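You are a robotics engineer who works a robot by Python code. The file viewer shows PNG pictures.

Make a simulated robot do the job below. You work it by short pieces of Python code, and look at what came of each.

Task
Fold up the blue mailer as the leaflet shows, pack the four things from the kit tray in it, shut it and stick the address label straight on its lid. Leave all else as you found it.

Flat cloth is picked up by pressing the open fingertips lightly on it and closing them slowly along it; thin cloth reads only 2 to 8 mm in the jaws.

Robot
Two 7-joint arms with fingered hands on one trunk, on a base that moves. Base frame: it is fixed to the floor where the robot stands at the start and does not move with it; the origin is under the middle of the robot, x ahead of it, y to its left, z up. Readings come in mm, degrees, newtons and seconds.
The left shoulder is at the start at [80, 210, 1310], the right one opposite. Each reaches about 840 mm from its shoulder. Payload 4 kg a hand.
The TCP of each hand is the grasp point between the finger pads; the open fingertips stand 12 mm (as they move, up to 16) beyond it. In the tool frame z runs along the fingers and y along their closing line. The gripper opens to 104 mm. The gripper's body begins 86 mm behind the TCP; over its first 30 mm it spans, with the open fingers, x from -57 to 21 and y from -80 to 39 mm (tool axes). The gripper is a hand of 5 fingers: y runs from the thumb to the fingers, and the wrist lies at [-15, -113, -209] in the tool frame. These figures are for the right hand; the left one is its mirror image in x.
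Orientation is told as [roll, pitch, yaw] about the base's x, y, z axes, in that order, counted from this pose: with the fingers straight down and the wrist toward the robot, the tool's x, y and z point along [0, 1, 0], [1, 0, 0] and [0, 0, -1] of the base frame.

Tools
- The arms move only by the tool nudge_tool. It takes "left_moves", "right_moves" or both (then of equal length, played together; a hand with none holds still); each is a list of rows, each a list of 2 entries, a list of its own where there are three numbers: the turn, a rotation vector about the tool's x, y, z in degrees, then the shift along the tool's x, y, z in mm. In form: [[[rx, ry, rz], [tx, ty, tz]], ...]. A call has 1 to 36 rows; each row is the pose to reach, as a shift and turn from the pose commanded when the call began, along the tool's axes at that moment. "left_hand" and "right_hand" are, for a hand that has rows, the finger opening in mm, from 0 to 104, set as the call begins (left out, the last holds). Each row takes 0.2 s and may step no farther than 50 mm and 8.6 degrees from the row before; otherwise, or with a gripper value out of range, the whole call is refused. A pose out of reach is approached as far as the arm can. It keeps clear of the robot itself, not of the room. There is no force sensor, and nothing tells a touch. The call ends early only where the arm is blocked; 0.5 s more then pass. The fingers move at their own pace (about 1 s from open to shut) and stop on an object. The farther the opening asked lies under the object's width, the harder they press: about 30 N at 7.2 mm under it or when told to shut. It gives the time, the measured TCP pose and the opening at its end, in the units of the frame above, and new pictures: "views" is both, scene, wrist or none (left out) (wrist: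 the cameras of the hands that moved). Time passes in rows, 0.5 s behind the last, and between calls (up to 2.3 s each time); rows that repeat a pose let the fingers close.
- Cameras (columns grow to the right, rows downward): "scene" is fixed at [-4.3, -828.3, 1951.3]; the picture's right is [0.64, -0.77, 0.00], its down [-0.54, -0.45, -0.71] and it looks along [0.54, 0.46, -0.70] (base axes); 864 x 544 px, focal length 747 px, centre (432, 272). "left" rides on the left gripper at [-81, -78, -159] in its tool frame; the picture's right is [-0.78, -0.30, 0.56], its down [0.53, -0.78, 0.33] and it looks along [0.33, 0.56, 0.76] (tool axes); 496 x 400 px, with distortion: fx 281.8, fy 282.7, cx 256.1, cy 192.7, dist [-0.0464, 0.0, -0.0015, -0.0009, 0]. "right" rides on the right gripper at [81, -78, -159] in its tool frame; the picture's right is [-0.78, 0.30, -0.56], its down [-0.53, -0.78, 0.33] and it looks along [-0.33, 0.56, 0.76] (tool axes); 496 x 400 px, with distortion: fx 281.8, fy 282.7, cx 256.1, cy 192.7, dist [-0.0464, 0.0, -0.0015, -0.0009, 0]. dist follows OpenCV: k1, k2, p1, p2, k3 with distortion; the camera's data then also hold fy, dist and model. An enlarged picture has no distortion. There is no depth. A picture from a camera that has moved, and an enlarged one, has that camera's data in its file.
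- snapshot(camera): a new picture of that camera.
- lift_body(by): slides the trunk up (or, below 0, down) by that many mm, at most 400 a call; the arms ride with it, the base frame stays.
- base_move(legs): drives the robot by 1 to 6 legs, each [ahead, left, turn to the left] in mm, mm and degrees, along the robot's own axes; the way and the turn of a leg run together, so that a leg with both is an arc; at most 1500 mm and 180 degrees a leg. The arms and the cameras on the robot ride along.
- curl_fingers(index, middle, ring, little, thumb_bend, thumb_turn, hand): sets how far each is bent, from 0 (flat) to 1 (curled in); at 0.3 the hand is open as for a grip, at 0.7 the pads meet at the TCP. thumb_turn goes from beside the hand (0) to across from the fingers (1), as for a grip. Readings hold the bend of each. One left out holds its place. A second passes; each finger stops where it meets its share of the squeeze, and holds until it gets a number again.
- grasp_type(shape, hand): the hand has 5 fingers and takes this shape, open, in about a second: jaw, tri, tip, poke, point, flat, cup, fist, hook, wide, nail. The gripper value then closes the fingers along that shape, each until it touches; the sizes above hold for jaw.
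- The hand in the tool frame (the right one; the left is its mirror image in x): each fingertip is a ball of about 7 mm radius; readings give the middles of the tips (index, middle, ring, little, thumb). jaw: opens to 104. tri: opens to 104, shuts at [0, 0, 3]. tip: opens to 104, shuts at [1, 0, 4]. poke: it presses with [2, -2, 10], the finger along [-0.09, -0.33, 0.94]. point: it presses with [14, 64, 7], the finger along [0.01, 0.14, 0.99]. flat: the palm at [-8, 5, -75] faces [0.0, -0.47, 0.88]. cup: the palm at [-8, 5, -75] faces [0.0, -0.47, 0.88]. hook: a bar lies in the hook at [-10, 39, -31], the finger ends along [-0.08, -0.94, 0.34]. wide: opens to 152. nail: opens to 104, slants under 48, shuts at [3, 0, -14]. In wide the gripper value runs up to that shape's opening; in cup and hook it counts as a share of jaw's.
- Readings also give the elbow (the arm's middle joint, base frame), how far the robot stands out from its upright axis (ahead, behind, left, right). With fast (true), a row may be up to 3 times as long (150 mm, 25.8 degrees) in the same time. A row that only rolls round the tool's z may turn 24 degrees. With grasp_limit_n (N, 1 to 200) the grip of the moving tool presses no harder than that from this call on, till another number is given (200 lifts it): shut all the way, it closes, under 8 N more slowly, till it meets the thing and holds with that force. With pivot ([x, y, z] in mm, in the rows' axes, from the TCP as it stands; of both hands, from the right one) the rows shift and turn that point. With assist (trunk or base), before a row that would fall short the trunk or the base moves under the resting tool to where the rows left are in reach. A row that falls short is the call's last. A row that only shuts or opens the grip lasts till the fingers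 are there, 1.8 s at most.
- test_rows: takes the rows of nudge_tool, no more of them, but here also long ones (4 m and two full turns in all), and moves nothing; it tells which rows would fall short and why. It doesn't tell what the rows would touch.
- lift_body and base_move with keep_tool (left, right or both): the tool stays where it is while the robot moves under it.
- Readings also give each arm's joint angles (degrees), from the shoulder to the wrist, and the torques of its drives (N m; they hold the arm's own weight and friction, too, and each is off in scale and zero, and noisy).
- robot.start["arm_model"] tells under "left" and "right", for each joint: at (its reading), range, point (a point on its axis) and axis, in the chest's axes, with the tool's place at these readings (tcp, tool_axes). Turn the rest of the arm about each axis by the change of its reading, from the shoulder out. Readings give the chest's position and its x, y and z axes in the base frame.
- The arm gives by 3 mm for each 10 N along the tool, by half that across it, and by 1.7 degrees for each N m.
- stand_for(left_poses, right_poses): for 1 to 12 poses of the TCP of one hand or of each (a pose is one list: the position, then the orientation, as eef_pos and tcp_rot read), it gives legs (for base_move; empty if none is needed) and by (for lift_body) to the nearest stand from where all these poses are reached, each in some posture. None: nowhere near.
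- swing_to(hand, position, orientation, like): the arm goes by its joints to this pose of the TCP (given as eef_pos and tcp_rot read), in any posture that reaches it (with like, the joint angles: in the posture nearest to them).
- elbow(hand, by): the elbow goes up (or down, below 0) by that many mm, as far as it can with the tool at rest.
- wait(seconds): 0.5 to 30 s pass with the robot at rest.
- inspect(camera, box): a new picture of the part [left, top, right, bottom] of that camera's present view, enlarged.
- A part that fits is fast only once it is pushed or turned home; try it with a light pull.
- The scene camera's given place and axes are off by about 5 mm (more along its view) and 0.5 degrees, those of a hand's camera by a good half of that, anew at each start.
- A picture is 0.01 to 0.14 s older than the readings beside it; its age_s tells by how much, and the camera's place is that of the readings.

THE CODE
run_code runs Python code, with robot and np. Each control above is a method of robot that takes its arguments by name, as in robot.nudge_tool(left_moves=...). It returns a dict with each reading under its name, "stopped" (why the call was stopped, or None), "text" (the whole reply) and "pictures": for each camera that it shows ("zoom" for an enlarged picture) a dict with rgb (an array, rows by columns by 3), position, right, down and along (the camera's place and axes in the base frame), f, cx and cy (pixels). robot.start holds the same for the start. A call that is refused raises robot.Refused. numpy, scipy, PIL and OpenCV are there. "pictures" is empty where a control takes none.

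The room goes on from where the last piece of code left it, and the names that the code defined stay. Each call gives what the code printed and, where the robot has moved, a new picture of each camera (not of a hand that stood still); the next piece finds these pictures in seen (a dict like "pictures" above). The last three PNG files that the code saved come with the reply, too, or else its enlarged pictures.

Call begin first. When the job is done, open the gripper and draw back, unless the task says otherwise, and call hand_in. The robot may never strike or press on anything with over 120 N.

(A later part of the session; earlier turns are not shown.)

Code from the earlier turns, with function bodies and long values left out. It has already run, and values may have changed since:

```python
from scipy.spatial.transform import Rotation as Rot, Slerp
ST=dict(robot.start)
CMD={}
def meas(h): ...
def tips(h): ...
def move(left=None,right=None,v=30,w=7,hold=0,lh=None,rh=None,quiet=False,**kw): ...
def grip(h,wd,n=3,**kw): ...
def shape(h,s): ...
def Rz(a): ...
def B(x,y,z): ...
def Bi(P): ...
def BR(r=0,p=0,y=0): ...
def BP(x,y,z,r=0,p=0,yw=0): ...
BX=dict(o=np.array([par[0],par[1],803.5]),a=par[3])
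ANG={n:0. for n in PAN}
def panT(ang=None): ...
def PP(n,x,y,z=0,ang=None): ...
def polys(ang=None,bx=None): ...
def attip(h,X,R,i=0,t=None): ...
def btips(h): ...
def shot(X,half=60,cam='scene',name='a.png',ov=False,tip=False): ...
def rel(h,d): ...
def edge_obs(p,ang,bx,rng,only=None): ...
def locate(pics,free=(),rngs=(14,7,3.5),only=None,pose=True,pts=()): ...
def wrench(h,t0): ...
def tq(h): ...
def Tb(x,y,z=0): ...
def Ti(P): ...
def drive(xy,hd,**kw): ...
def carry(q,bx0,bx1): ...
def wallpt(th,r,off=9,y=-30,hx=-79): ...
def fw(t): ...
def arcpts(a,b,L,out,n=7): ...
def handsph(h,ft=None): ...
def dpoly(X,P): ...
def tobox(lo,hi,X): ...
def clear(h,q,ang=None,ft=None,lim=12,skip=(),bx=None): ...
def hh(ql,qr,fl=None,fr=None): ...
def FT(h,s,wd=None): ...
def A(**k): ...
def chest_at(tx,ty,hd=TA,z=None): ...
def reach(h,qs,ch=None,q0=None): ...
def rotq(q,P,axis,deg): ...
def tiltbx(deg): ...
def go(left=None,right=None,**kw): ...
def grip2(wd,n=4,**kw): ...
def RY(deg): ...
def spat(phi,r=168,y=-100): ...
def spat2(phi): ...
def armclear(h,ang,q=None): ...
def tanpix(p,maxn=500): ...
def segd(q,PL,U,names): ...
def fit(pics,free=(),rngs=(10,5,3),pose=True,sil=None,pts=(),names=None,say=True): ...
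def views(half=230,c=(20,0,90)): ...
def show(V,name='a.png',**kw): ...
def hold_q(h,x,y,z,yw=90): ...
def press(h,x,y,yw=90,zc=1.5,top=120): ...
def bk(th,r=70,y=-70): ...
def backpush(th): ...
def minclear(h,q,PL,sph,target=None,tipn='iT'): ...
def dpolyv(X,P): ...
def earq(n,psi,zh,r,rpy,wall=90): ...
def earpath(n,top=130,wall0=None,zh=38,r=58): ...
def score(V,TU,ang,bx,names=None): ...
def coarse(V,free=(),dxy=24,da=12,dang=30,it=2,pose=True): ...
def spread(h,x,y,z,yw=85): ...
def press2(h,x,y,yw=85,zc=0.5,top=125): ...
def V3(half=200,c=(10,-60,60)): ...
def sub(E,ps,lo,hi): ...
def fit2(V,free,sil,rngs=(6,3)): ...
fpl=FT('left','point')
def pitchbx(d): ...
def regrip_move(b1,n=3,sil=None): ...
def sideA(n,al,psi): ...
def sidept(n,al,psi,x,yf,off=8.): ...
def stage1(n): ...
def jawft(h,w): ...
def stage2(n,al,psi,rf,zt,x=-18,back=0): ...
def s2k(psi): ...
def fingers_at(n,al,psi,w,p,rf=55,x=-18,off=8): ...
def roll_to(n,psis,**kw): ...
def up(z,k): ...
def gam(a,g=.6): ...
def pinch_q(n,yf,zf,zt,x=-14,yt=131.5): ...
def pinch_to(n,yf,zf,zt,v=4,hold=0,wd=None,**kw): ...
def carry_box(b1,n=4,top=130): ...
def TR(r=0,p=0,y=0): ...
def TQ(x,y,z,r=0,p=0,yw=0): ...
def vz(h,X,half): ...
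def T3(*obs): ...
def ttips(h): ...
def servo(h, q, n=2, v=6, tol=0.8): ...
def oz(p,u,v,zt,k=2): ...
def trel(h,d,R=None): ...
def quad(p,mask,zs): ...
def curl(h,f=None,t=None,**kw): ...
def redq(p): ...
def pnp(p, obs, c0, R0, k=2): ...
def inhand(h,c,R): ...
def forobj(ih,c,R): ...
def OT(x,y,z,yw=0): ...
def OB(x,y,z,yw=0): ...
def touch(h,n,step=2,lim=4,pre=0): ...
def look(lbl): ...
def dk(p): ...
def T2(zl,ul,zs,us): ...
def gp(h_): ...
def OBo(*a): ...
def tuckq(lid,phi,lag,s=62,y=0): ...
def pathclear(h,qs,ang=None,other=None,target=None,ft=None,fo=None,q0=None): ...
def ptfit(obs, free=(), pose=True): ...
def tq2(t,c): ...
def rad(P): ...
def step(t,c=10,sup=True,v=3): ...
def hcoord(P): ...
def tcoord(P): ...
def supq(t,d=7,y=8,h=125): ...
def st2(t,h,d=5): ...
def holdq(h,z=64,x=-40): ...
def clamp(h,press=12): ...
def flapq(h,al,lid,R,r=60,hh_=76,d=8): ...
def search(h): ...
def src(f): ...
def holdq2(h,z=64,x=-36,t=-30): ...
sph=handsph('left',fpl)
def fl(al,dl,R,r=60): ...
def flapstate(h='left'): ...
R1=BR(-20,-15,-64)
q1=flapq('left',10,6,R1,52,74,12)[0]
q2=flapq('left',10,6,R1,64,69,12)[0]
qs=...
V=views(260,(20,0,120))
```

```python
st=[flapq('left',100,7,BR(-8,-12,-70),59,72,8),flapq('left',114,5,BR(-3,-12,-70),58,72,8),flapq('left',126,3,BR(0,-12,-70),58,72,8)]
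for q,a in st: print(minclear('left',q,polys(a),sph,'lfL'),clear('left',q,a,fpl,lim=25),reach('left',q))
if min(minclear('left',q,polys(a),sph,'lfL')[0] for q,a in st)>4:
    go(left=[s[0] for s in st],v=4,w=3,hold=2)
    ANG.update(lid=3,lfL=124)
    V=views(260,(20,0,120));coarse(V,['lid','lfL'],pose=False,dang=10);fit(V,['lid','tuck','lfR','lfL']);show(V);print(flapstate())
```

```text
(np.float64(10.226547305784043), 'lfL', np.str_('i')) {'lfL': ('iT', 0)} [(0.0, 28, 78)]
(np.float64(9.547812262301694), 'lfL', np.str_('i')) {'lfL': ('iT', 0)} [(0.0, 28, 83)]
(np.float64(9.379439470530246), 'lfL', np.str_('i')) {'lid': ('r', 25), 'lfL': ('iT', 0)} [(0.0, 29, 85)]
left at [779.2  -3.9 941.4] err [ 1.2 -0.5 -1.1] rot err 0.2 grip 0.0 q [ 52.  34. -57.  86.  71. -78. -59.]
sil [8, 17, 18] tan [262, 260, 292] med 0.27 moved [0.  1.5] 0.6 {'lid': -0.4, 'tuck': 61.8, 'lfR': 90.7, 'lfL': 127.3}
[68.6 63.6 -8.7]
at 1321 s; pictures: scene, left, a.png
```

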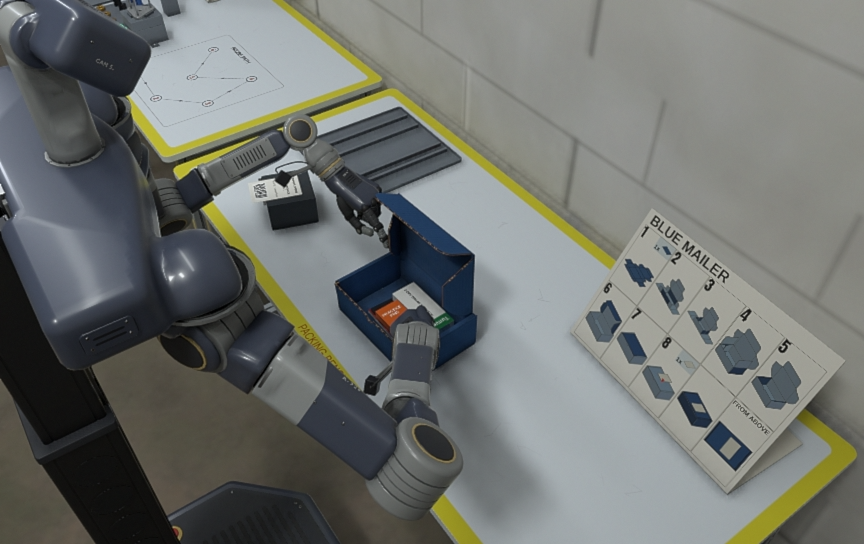

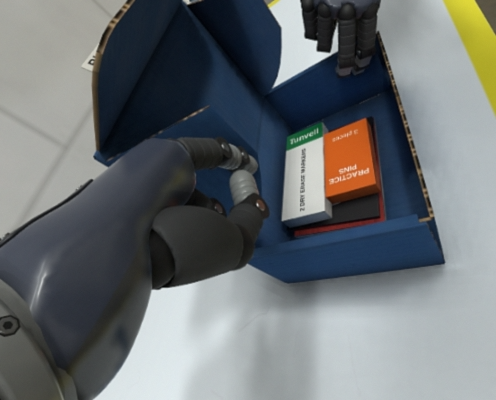

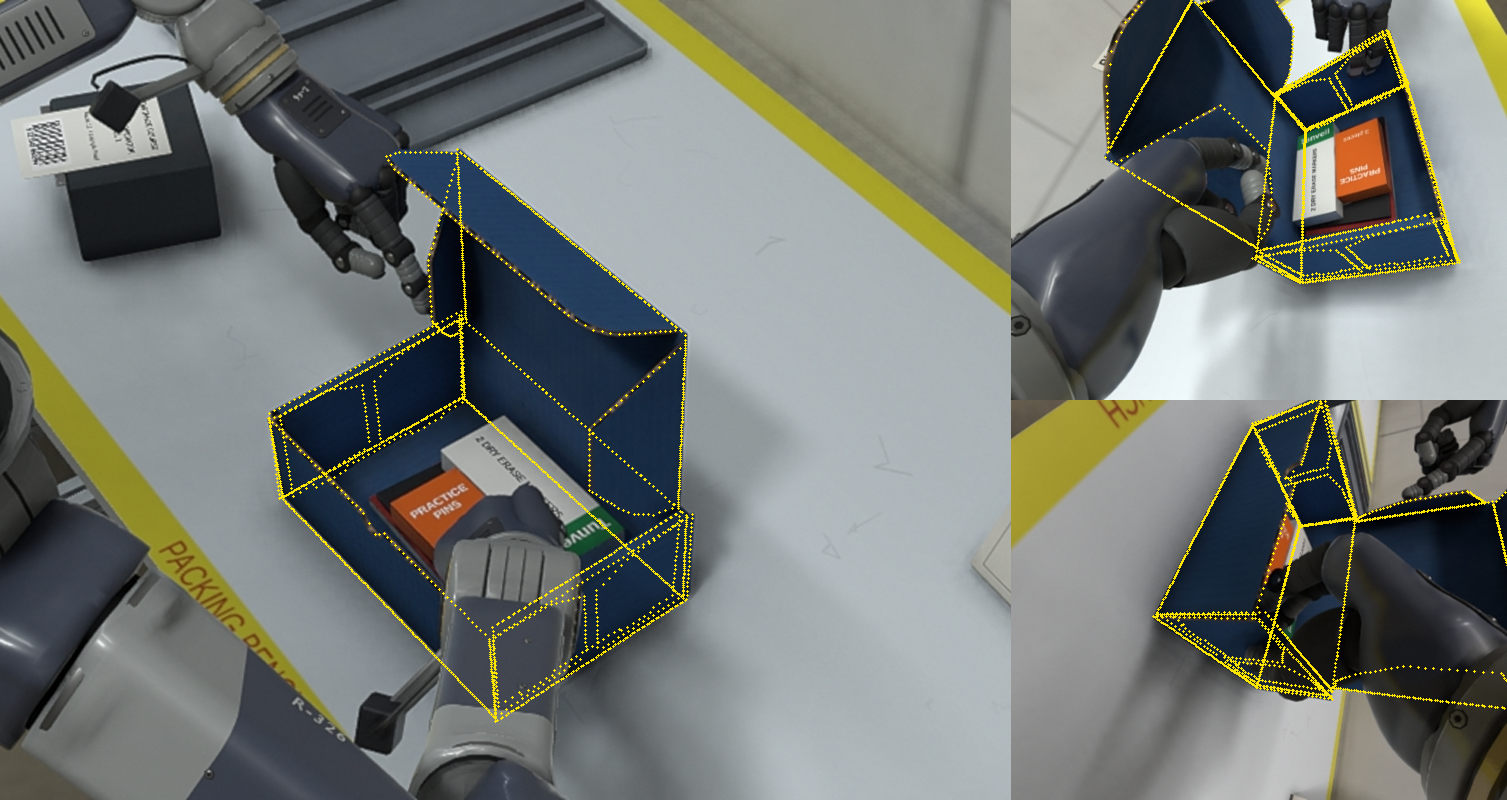

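```python
n_=B(*PP('lfL',230,170,1))-B(*PP('lfL',230,170,0))
q=(CMD['left'][0]+3.0*n_,CMD['left'][1]);move(left=q,v=2,hold=3,quiet=True)
ANG['lfL']=130
V=views(260,(20,0,120));fit(V,['lid','tuck','lfR','lfL'],rngs=(5,3))
go(left=[flapq('left',110,2,BR(-3,-12,-70),58,72,8)[0],flapq('left',85,2,BR(-8,-12,-70),58,72,8)[0],flapq('left',60,2,BR(-12,-12,-70),62,72,12)[0]],v=8,hold=4,quiet=True)
ANG['lfL']=88
V=views(260,(20,0,120));coarse(V,['lid','lfL'],pose=False,dang=10);fit(V,['lid','tuck','lfR','lfL']);show(V)
```

```text
sil [9, 17, 11] tan [279, 273, 295] med 0.34 moved [0.7 0.8] 0.1 {'lid': -0.7, 'tuck': 60.7, 'lfR': 89.7, 'lfL': 130.3}
sil [10, 14, 22] tan [130, 150, 289] med 0.25 moved [-1.4 -2.1] -0.4 {'lid': -2.8, 'tuck': 61.9, 'lfR': 91.8, 'lfL': 87.4}
at 1326 s; pictures: scene, left, a.png
```

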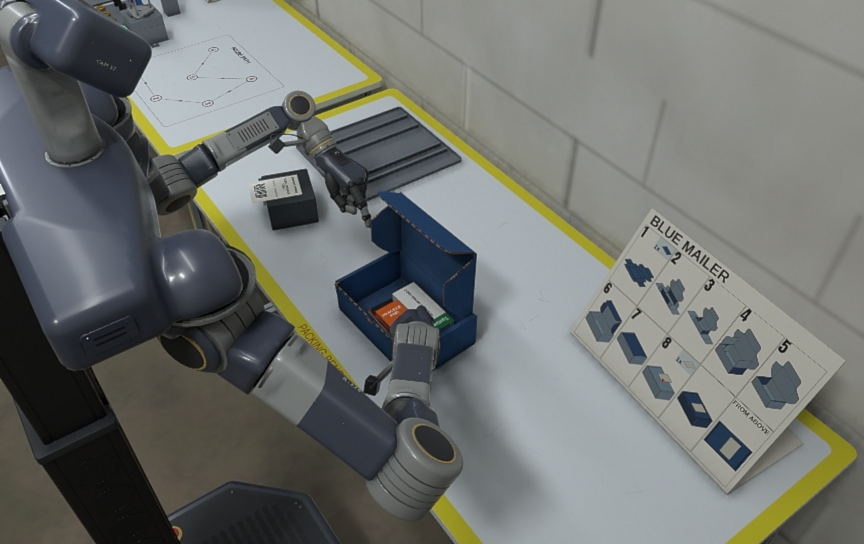

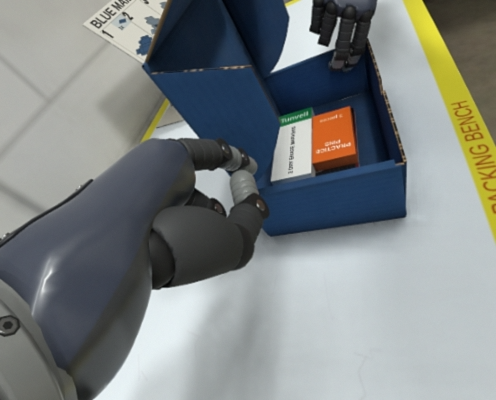

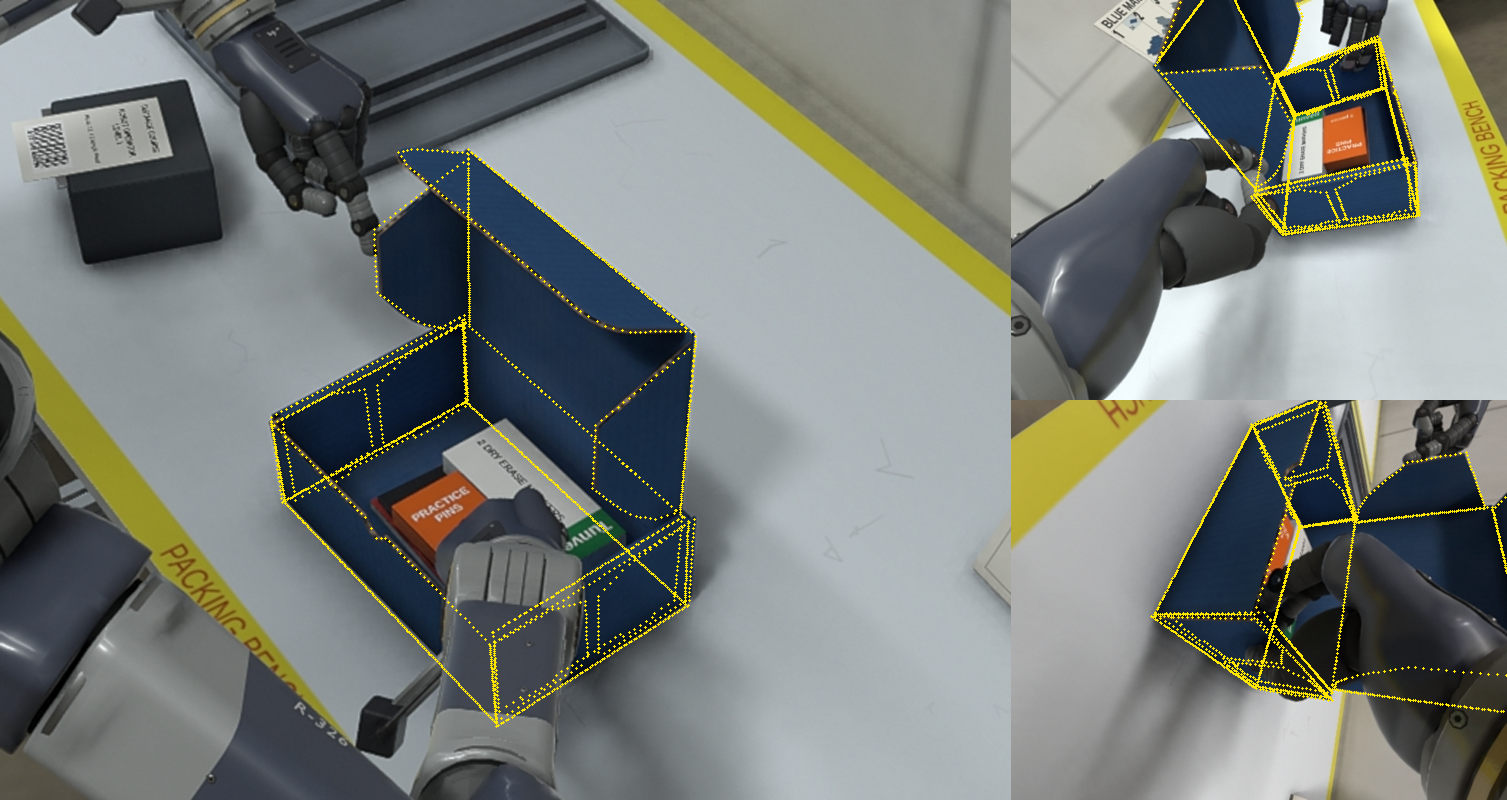

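```python
move(right=rel('right',[0,0,12]),v=3,quiet=True)
grip('right',45,5)
print(Bi(meas('right')[0]))
qs=[holdq2('right',90,-36),holdq2('right',125,-50),holdq2('right',190,-90),BP(-130,-190,230,0,-20,45)]
print(pathclear('right',qs))
go(right=qs,v=20,quiet=True)
def lidof(beta): return 180-ANG['back']-beta
def lowq(beta,R,s=16,y=75,d=8.5,phi=64):
    a=A(lid=lidof(beta),tuck=phi,lfL=89);return attip('left',B(*PP('tuck',315+s,y,-d,a)),R,t=fpl[0]),a
best=[]
for yw in(-30,-45,-60,-75,-90):
  for p in(0,-15,15):
    for r in(-15,0,15,30):
        R=BR(r,p,yw);c=99;qq=[]
        for b in(91,75,60,45,33):
            q,a=lowq(b,R);qq.append(q);mc=minclear('left',q,polys(a),sph,'tuck');c=min(c,mc[0])
        if c>3:
            rr=reach('left',qq)
            if max(x[0] for x in rr)<1: best.append((round(c),min(x[1] for x in rr),r,p,yw))
print(sorted(best,reverse=True))
```

```text
[ -36.2 -120.1   66.6]
[(16, 'siR', 'mT', 999), (18, 'stR', 'iT', 999), (40, 'stR', 'iT', 999), (83, 'lfR', 'mT', 999)]
[(10, 34, 15, 0, -90), (10, 33, 15, 15, -90), (10, 33, 0, 15, -60), (10, 33, 0, 0, -75), (10, 31, 0, 15, -75), (10, 31, 0, 0, -60), (10, 30, 15, 15, -75), (10, 29, 15, 0, -75), (10, 29, 0, 15, -45), (10, 28, 0, 0, -90), (10, 27, 0, 15, -90), (10, 27, 0, -15, -90), (10, 26, 30, 15, -90), (10, 26, 15, 15, -60), (10, 24, 15, 15, -30), (10, 24, 15, 15, -45), (10, 21, 30, 15, -45), (10, 21, 30, 15, -75), (10, 19, 30, 15, -60), (9, 32, -15, 0, -60), (9, 29, -15, 0, -45), (9, 28, 0, -15, -75), (9, 27, -15, 0, -75), (9, 27, -15, -15, -75), (9, 26, 30, 0, -90), (9, 25, 0, 15, -30), (8, 29, 15, -15, -90), (8, 29, -15, 15, -30), (8, 24, -15, 15, -75), (8, 23, -15, -15, -60), (8, 19, -15, 0, -90), (8, 18, -15, 15, -90), (8, 18, -15, -15, -90), (8, 11, 30, 15, -30), (7, 33, -15, 15, -45),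 (7, 29, -15, 15, -60), (6, 23, 0, 0, -45), (6, 21, 30, 0, -75), (6, 21, 15, 0, -60), (5, 23, -15, 0, -30), (4, 23, 15, -15, -75), (4, 22, 0, -15, -60), (3, 17, 0, 0, -30)]
at 1333 s; pictures: scene, right
```

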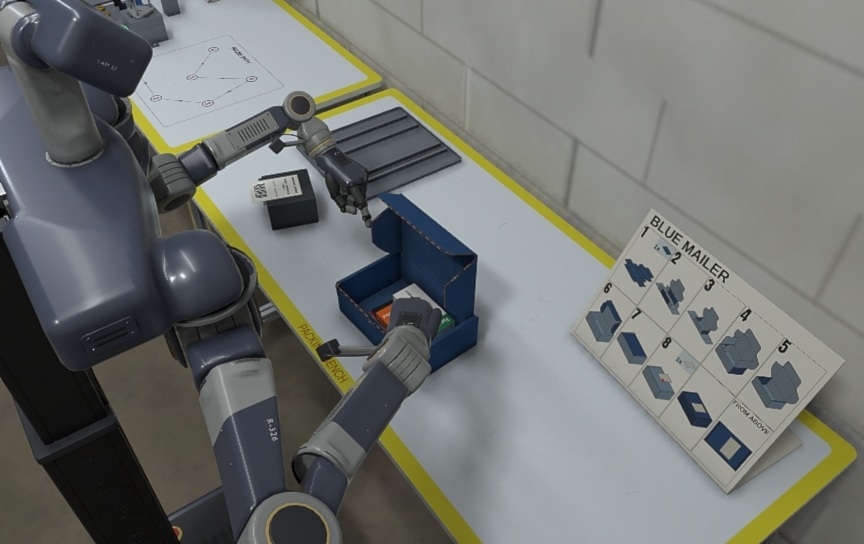

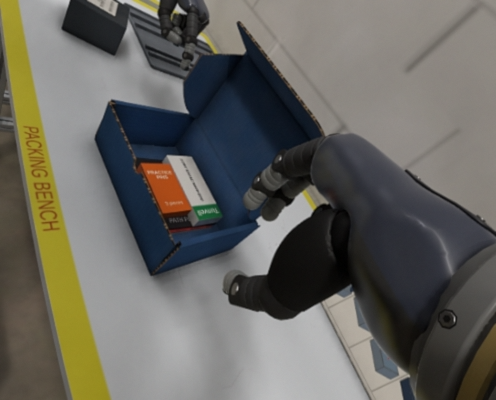

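```python
RL=BR(0,0,-70)
b0=180-ANG['back']-ANG['lid'];print(b0)
q3=lowq(b0,RL,d=25,phi=62)[0];q2=lowq(b0,RL,d=40,y=150,phi=62)[0];q1=(CMD['left'][0]+Rz(BX['a'])@np.array([0,25,20.]),CMD['left'][1])
print(pathclear('left',[q1,q2,q3],ft=fpl,other=CMD['right']),reach('left',[q1,q2,q3]))
go(left=[q1,q2,q3],v=20,hold=2)
V=views(260,(20,0,120));fit(V,['lid','tuck','lfR','lfL']);show(V);print(tcoord(tips('left')[0]))
```

```text
91.5925466746898
[(36, 'lfL', 'iT', 346), (41, 'lid', 'iT', 353), (17, 'tuck', 'iT', 287)] [(0.0, 28, 67), (0.0, 34, 72), (0.0, 39, 77)]
left at [ 836.   -22.9 1072.5] err [3.  0.2 1.5] rot err 0.2 grip 0.0 q [ 37.  63. -53.  77.  77. -87. -39.]
sil [12, 16, 43] tan [105, 74, 276] med 0.30 moved [-0.3 -4.6] 0.5 {'lid': -2.5, 'tuck': 62.4, 'lfR': 93.3, 'lfL': 89.4}
[329.1  80.9 -28.7]
at 1337 s; pictures: scene, left, a.png
```

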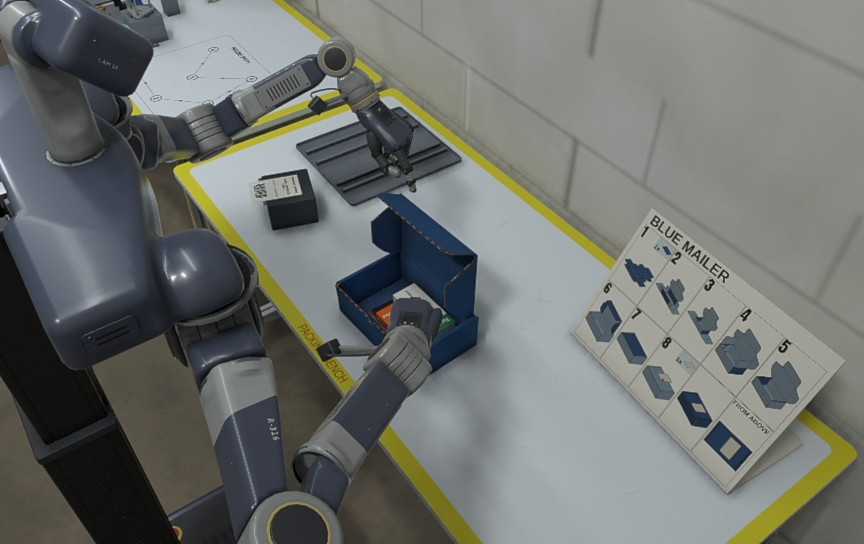

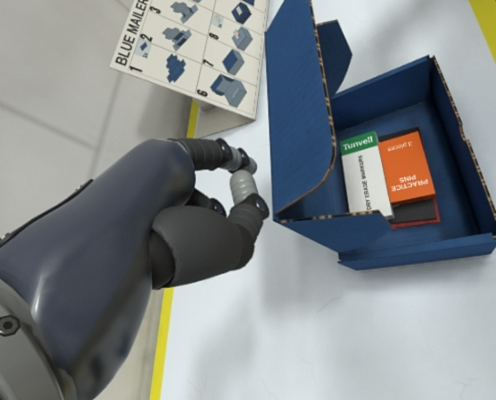

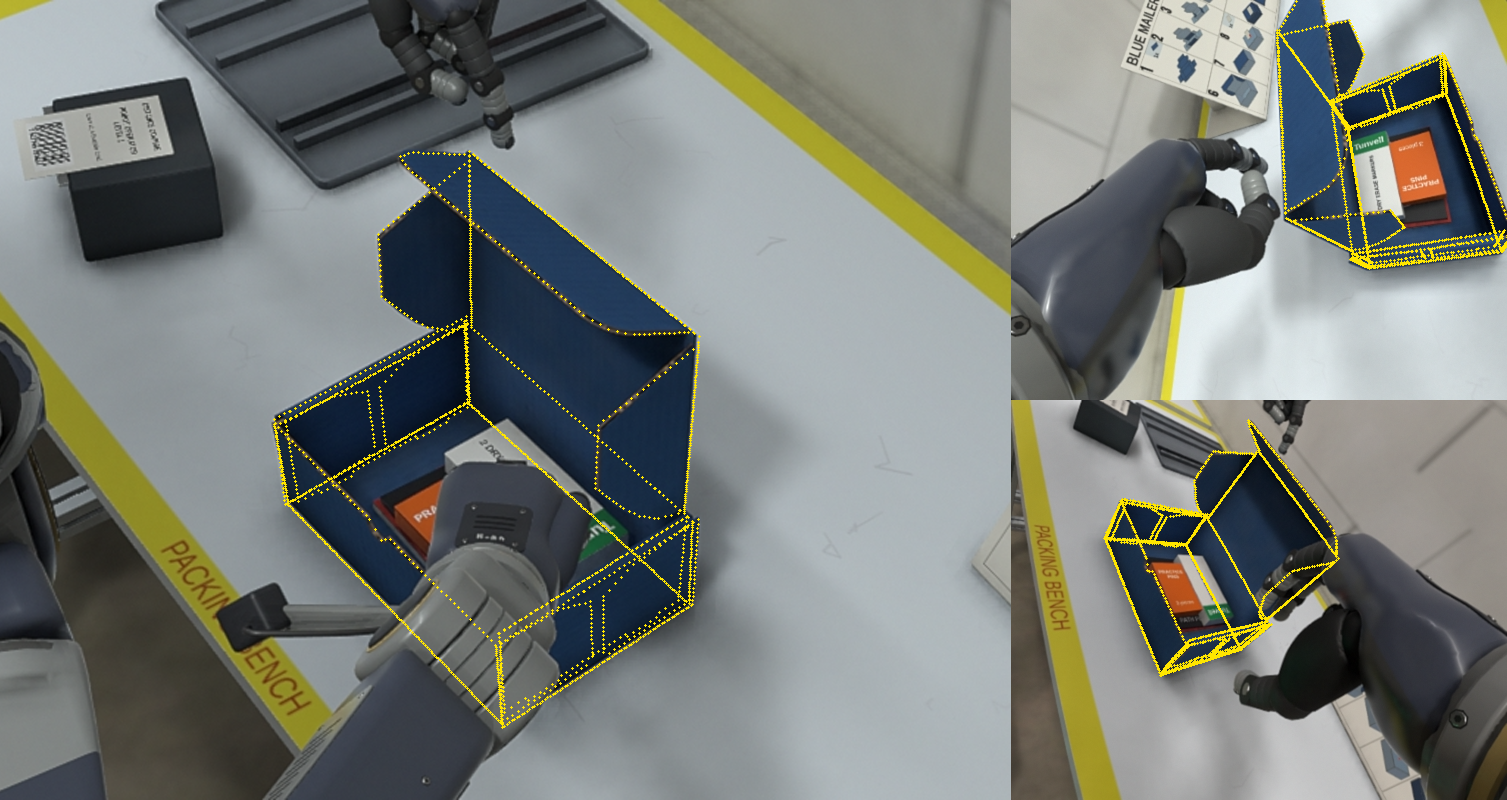

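```python
t0L=tq('left')
qs=[lowq(91,RL,s=22,d=10,phi=62,y=60)[0]]+[lowq(b,RL,s=22,phi=min(72,62+(91-b)*.6),y=60)[0] for b in(86,80,73,66,58)]
go(left=qs,v=6,hold=2)
ANG.update(lid=lidof(58),tuck=72)
V=views(260,(20,0,120));coarse(V,['lid','tuck'],pose=False,dang=12);fit(V,['lid','tuck','lfR','lfL']);show(V);print(tcoord(tips('left')[0]),wrench('left',t0L))
```

```text
left at [ 724.9  -21.2 1021.6] err [ 2.3 -1.1  0.8] rot err 0.4 grip 0.0 q [ 50.  47. -63. 104.  68. -87. -30.]
sil [15, 32, 26] tan [57, 140, 154] med 0.40 moved [-0.7  1.2] -0.9 {'lid': 29.0, 'tuck': 64.8, 'lfR': 88.5, 'lfL': 92.5}
[342.5  57.1  -3.8] [1.5 2.8 7.7]
at 1342 s; pictures: scene, left, a.png
```

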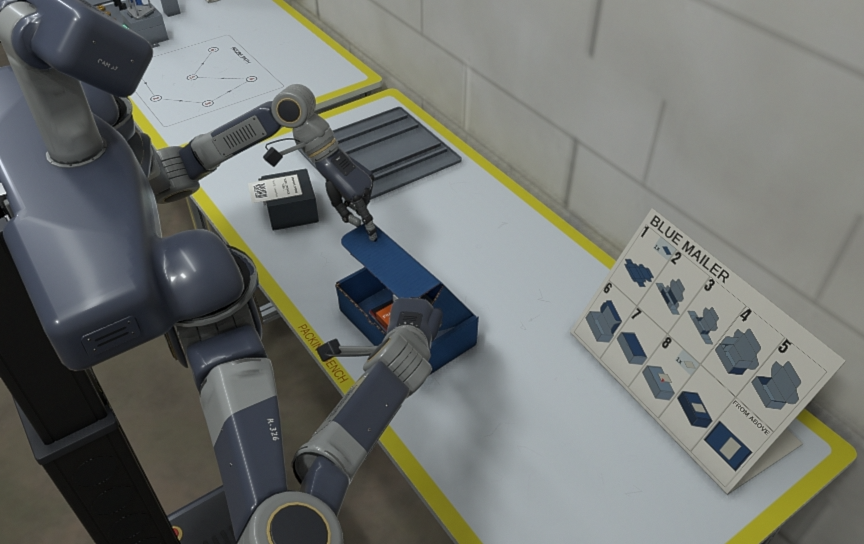

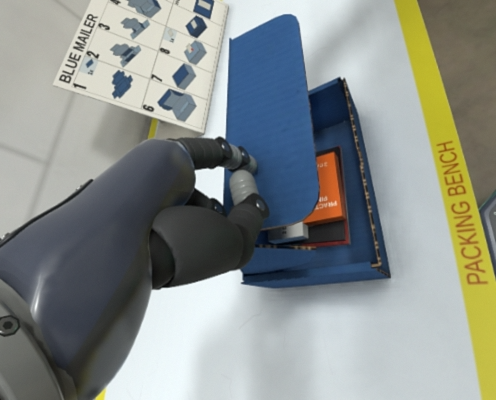

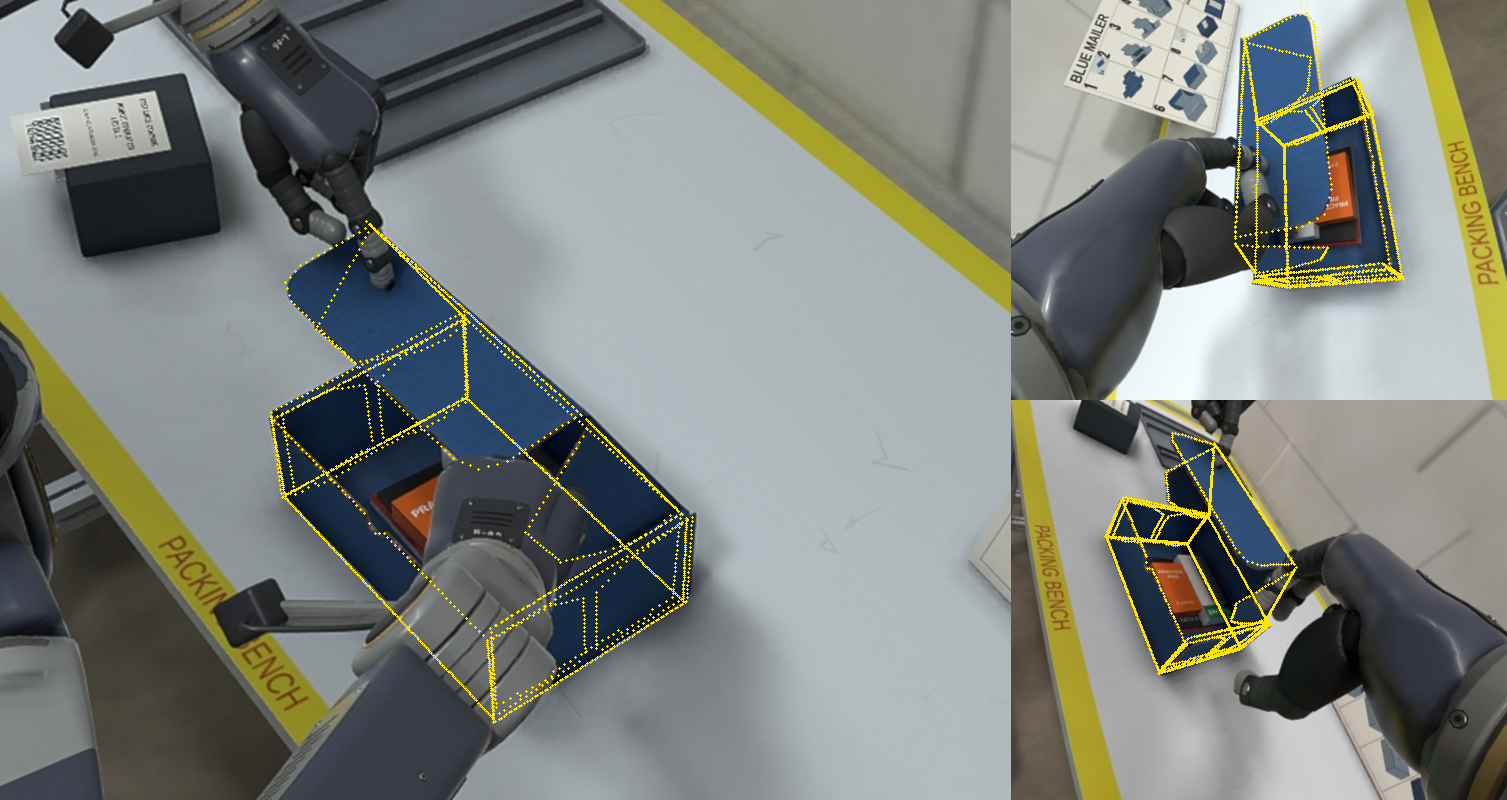

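```python
qs=[lowq(b,RL,s=23,phi=69,y=60)[0] for b in(54,48,42,35)]
go(left=qs,v=5,hold=2)
ANG.update(lid=lidof(36),tuck=66)
V=views(220,(0,0,100));coarse(V,['lid','tuck'],pose=False,dang=9);fit(V,['lid','tuck']);show(V);print(tcoord(tips('left')[0]),wrench('left',t0L),180-ANG['back']-ANG['lid'])
```

```text
left at [680.7  -9.3 970.6] err [ 1.6 -0.3  0.9] rot err 0.4 grip 96.1 q [ 62.  33. -74. 110.  59. -86. -36.]
sil [8, 26, 24] tan [17, 25, 169] med 0.36 moved [ 0.5 -1.3] -0.3 {'lid': 55.4, 'tuck': 63.1}
[336.3  60.2  -9.8] [1.4 8.3 7.2] 33.4376101956186
at 1346 s; pictures: scene, left, a.png
```

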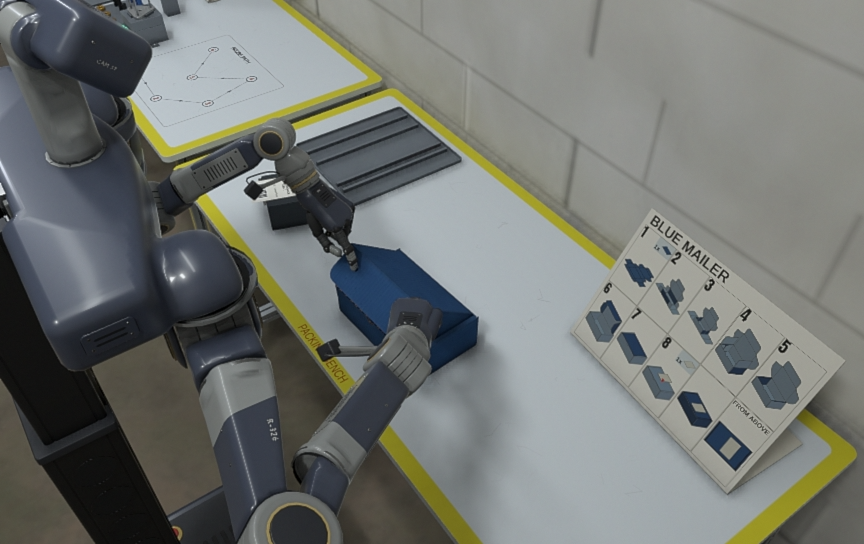

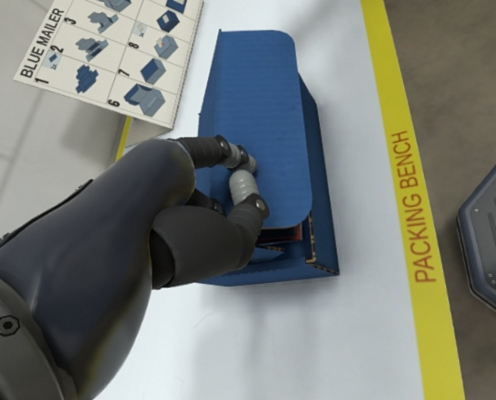

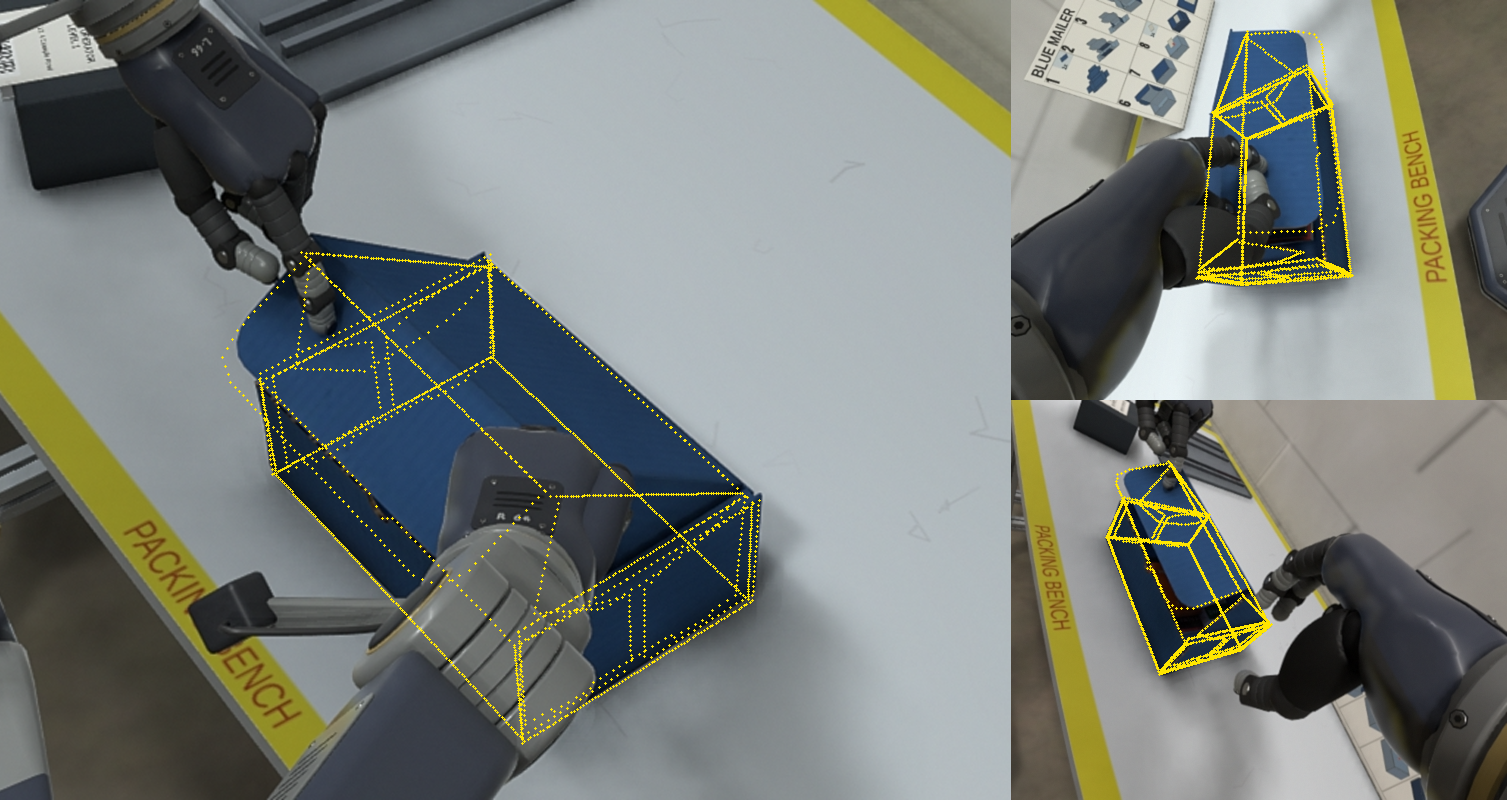

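```python
ANG.update(lfR=90.5,lfL=89)
ptfit([(V[0],800/544,'lid',315,112,312+130,234),(V[1],1,'lid',315,-112,220,29)],['lid'],pose=False)
ANG['tuck']=74
fit(V,['lid','tuck'],rngs=(4,3));show(V);print(tcoord(tips('left')[0]),180-ANG['back']-ANG['lid'])
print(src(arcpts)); print(list(FT.keys()) if isinstance(FT,dict) else FT)
```

```text
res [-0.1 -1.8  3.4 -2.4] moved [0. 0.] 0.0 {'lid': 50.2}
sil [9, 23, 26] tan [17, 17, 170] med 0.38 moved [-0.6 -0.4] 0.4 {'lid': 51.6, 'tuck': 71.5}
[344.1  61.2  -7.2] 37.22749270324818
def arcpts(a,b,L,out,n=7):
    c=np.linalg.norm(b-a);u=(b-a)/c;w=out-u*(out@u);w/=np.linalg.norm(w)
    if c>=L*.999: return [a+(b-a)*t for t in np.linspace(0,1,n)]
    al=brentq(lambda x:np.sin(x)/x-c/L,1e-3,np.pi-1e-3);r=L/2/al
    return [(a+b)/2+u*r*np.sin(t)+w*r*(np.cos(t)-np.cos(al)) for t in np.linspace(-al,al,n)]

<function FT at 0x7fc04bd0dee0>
at 1346 s; pictures: a.png
```

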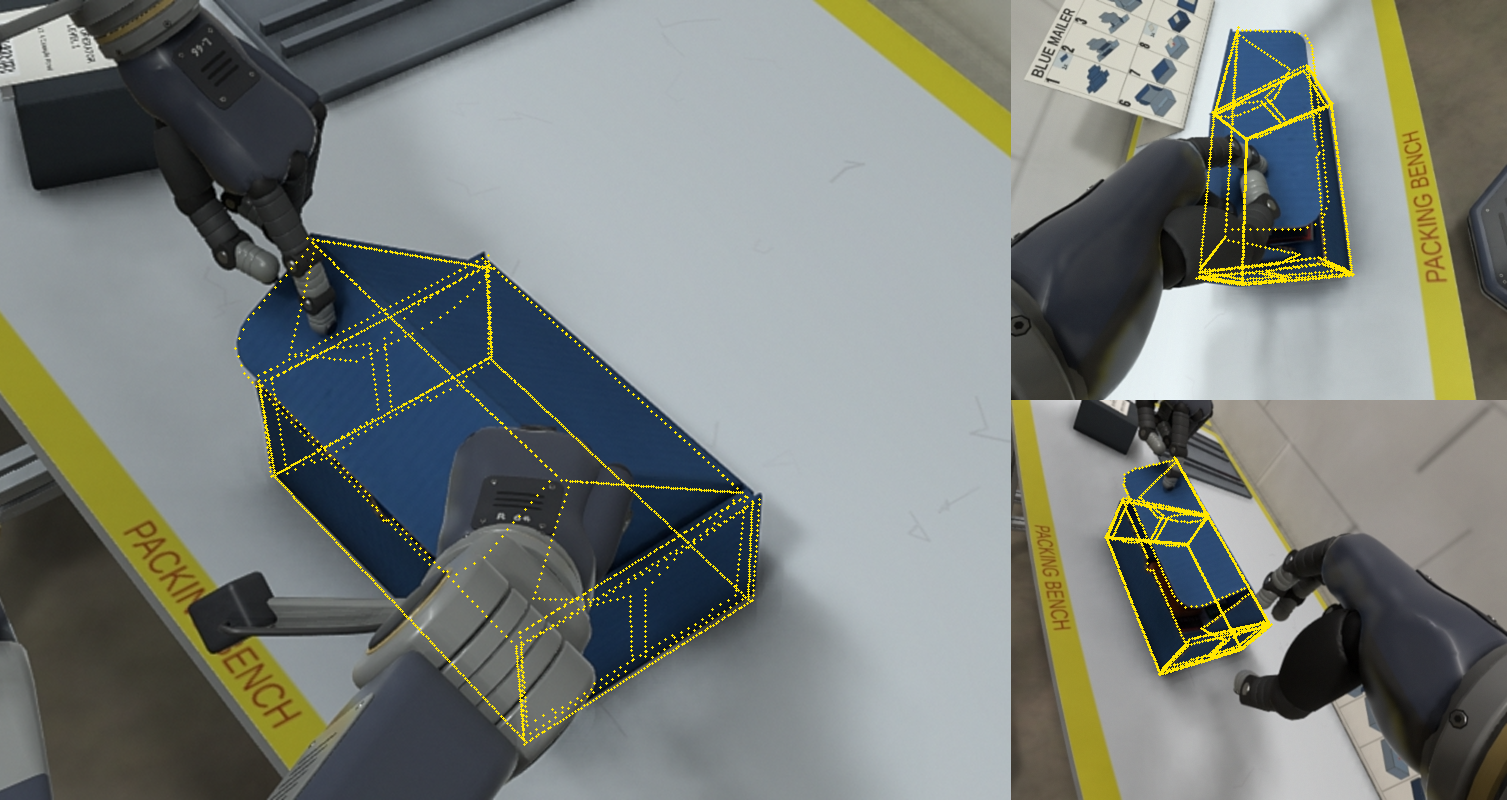

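```python
shape('right','jaw');grip('right',82,4)
fj=np.array(ST['right_fingertips'],float);print(np.round(fj,1))
from scipy.optimize import brentq
def wedge(beta,phi,s=50,y=-30,dt=8.5,df=8.5):
    a=A(lid=lidof(beta),tuck=phi);T=B(*PP('tuck',315+s,y,-dt,a));R_,t_=panT(a)['lid']
    def pose(p): R=BR(0,p,0);return (T-R@fj[4],R)
    def f(p):
        q=pose(p);return max((R_.T@(Bi(q[0]+q[1]@fj[i])-t_))[2] for i in range(3))+df
    p=brentq(f,-60,30);q=pose(p)
    return q,a,p,315-(R_.T@(Bi(q[0]+q[1]@fj[1])-t_))[0]
for b,ph,s in[(37,62,50),(37,72,50),(36,85,50),(35,95,50),(34,104,50),(28,104,48),(22,103,46)]:
    q,a,p,aa=wedge(b,ph,s);print(b,ph,round(p),round(aa),np.round(Bi(q[0])),clear('right',q,a,fj,lim=15),reach('right',q),hh(CMD['left'],q,fpl,fj),np.round(PP('tuck',391,0,0,a)))
    P,r,nm=handsph('right',fj);X=q[0]+P@q[1].T;PL=polys(a);d=np.minimum(dpolyv(X,PL['lid']),dpolyv(X,PL['tuck']))-r-1
    print('   ',[(nm[k],round(d[k])) for k in np.argsort(d)[:9]])
```

```text
[[  6.4  49.1   3.6]
 [-11.6  47.7   4. ]
 [-26.6  48.4   0.1]
 [-43.2  47.9 -15.5]
 [ -0.2 -48.1   3. ]]
37 62 6 50 [-47. -30. 161.] {'lid': ('mT', 1), 'tuck': ('tT', 0)} [(0.0, 20, 104)] ('palm', 'cam', 61) [-115.    0.  144.]
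    [('tT', 0), ('mT', 1), ('iT', 2), ('rT', 4), ('i', 12), ('m', 12), ('t', 14), ('r', 15), ('lT', 17)]
37 72 2 54 [-44. -30. 155.] {'lid': ('mT', 1), 'tuck': ('tT', 0)} [(0.0, 24, 105)] ('palm', 'cam', 56) [-109.    0.  132.]
    [('tT', 0), ('mT', 1), ('iT', 2), ('rT', 4), ('i', 12), ('m', 12), ('t', 13), ('r', 15), ('lT', 17)]
36 85 -2 62 [-39. -30. 146.] {'lid': ('mT', 1), 'tuck': ('tT', 0)} [(0.0, 30, 105)] ('palm', 'cam', 49) [-98.   0. 116.]
    [('tT', 0), ('mT', 1), ('iT', 2), ('rT', 4), ('i', 12), ('m', 12), ('t', 13), ('r', 15), ('lT', 16)]
35 95 -4 70 [-34. -30. 139.] {'lid': ('mT', 1), 'tuck': ('tT', 0)} [(0.0, 34, 105)] ('palm', 'cam', 43) [-87.   0. 106.]
    [('tT', 0), ('mT', 1), ('iT', 2), ('rT', 4), ('t', 11), ('i', 12), ('m', 12), ('r', 15), ('lT', 16)]
34 104 -5 78 [-28. -30. 132.] {'lid': ('mT', 1), 'tuck': ('tT', 0)} [(0.0, 37, 104)] ('palm', 'cam', 37) [-77.   0.  98.]
    [('tT', 0), ('mT', 1), ('iT', 2), ('rT', 4), ('t', 10), ('i', 12), ('m', 12), ('r', 15), ('lT', 16)]
28 104 -9 79 [-32. -30. 122.] {'lid': ('mT', 1), 'tuck': ('tT', 0)} [(0.0, 42, 104)] ('palm', 'cam', 41) [-78.   0.  82.]
    [('tT', 0), ('mT', 1), ('iT', 2), ('rT', 4), ('t', 10), ('i', 12), ('m', 12), ('r', 15), ('lT', 16)]
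22 103 -14 79 [-36. -30. 111.] {'front': ('tT', 6), 'lid': ('mT', 1), 'tuck': ('tT', 0)} [(0.0, 42, 104)] ('palm', 'cam', 50) [-78.   0.  66.]
    [('tT', 0), ('mT', 1), ('iT', 2), ('rT', 4), ('t', 10), ('i', 12), ('m', 12), ('r', 15), ('lT', 16)]
at 1349 s; pictures: scene, right, left
```

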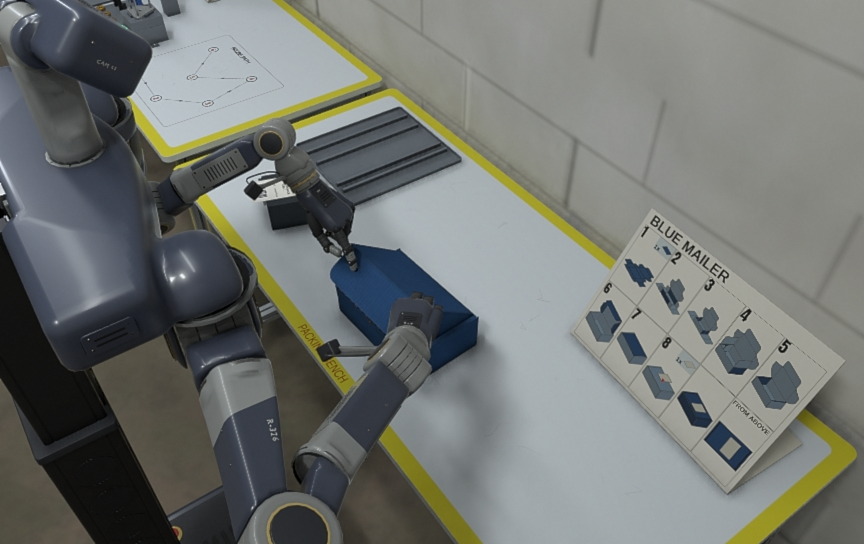

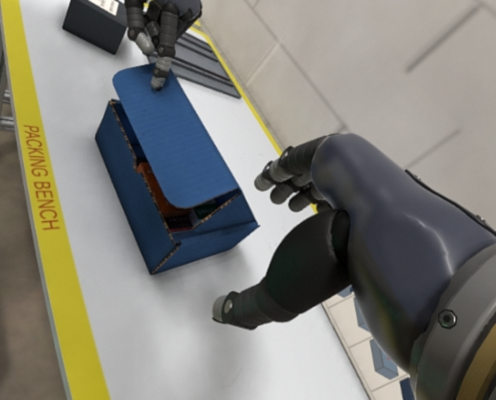

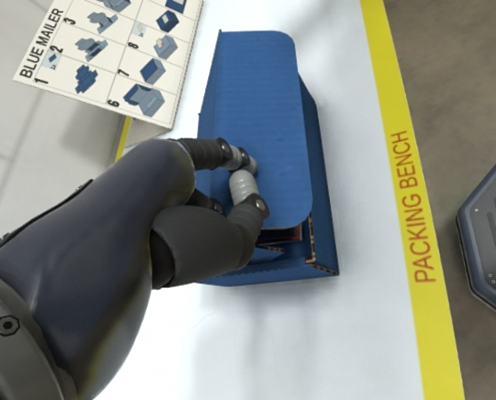

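```python
fjl=np.array([[-6,59,3],[11,59,4],[28,60,0],[43,57,-19],[0,-60,2.]])
def backq(x=0,y=-10,z=55,t=8): 
    R=RY(t)@BR(0,0,-90)@Rot.from_euler('z',-2.9,degrees=True).as_matrix();return (B(80+1.5+7.5+3+x,y,z),R)
q=backq();print(np.round(Bi(q[0]+fjl@q[1].T),1))
for t in(0,8,15):
    q=backq(t=t);P,r,nm=handsph('left',fjl);X=q[0]+P@q[1].T;PL=polys(A());d=np.minimum(dpolyv(X,PL['lid']),dpolyv(X,PL['back']))-r-1
    print(t,[(nm[k],round(d[k])) for k in np.argsort(d)[:7]],hh(q,wedge(34,104)[0],fjl,fj))
    for tx,z in((-300,None),(-250,None),(-230,None),(-250,1240)):
        ch=chest_at(tx,-44,z=z);print('  ',tx,z,reach('left',q,ch),reach('left',CMD['left'],ch),reach('right',[wedge(37,62)[0],wedge(22,103)[0],BP(-95,-30,100)],ch))
print(ST['chest position'])
```

```text
[[ 88.6 -69.2  52.4]
 [105.3 -68.4  49.1]
 [122.7 -68.5  50.7]
 [140.  -64.8  67.4]
 [ 88.7  49.9  53.4]]
0 [('t', 1), ('t', 1), ('i', 2), ('i', 2), ('i', 3), ('tT', 3), ('iT', 3)] ('palm', 'i', 38)
   -300 None [(0.0, 31, 33)] [(0.0, 22, 109)] [(0.0, 20, 104), (0.0, 42, 104), (0.0, 35, 109)]
   -250 None [(0.0, 41, 53)] [(0.0, 10, 119)] [(0.0, 16, 112), (0.0, 35, 111), (0.0, 31, 115)]
   -230 None [(0.0, 40, 59)] [(0.0, 6, 123)] [(0.0, 15, 116), (0.0, 33, 113), (0.0, 28, 118)]
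   -250 1240 [(0.0, 36, 59)] [(0.0, 24, 122)] [(0.0, 12, 115), (0.0, 29, 117), (0.0, 23, 121)]
8 [('tT', 2), ('iT', 3), ('t', 3), ('i', 3), ('i', 5), ('t', 5), ('i', 7)] ('palm', 'm', 50)
   -300 None [(0.0, 12, 14)] [(0.0, 22, 109)] [(0.0, 20, 104), (0.0, 42, 104), (0.0, 35, 109)]
   -250 None [(0.0, 37, 42)] [(0.0, 10, 119)] [(0.0, 16, 112), (0.0, 35, 111), (0.0, 31, 115)]
   -230 None [(0.0, 36, 49)] [(0.0, 6, 123)] [(0.0, 15, 116), (0.0, 33, 113), (0.0, 28, 118)]
   -250 1240 [(0.0, 33, 49)] [(0.0, 24, 122)] [(0.0, 12, 115), (0.0, 29, 117), (0.0, 23, 121)]
15 [('tT', 2), ('iT', 3), ('i', 4), ('t', 5), ('i', 7), ('t', 9), ('i', 11)] ('palm', 'm', 61)
   -300 None [(110.1, 1, 3)] [(0.0, 22, 109)] [(0.0, 20, 104), (0.0, 42, 104), (0.0, 35, 109)]
   -250 None [(0.0, 27, 29)] [(0.0, 10, 119)] [(0.0, 16, 112), (0.0, 35, 111), (0.0, 31, 115)]
   -230 None [(0.0, 33, 39)] [(0.0, 6, 123)] [(0.0, 15, 116), (0.0, 33, 113), (0.0, 28, 118)]
   -250 1240 [(0.0, 30, 39)] [(0.0, 24, 122)] [(0.0, 12, 115), (0.0, 29, 117), (0.0, 23, 121)]
[261.3, -22.5, 1288.2]
at 1349 s; pictures: none, as the robot has not moved
```

```python
q,a,p,aa=wedge(37,66,50)
qup=(q[0]+[0,0,35],q[1]);qup2=(q[0]+Rz(BX['a'])@np.array([-15,-70,60.]),q[1])
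print(pathclear('right',[qup2,qup],other=CMD['left'],ft=fj,fo=fpl))
go(right=[qup2,qup],v=20,quiet=True)
go(right=(q[0]+[0,0,8],q[1]),v=8,hold=1)
V=views(220,(0,0,100));fit(V,['lid','tuck'],rngs=(4,3));show(V)
print([np.round(hcoord(t),1) for t in tips('right')[:3]],tcoord(tips('right')[4]),tcoord(tips('left')[0]))
```

```text
[(37, 'tuck', 'iT', 151), (28, 'lid', 'mT', 80)]
right at [ 681.7 -167.5  968.1] err [-0.5  0.8 -2.1] rot err 0.2 grip 82.5 q [ 26.  62. -93. 107.  31. -87.  76.]
sil [8, 15, 12] tan [0, 23, 0] med 0.26 moved [3.  3.4] 0.4 {'lid': 51.2, 'tuck': 70.4}
[array([270.5, -26.3,  -9.9]), array([270.5, -44.4,  -9.6]), array([272.2, -59.4, -13.2])] [368.7 -31.7 -19.7] [346.2  57.   -6.8]
at 1354 s; pictures: scene, right, a.png
```

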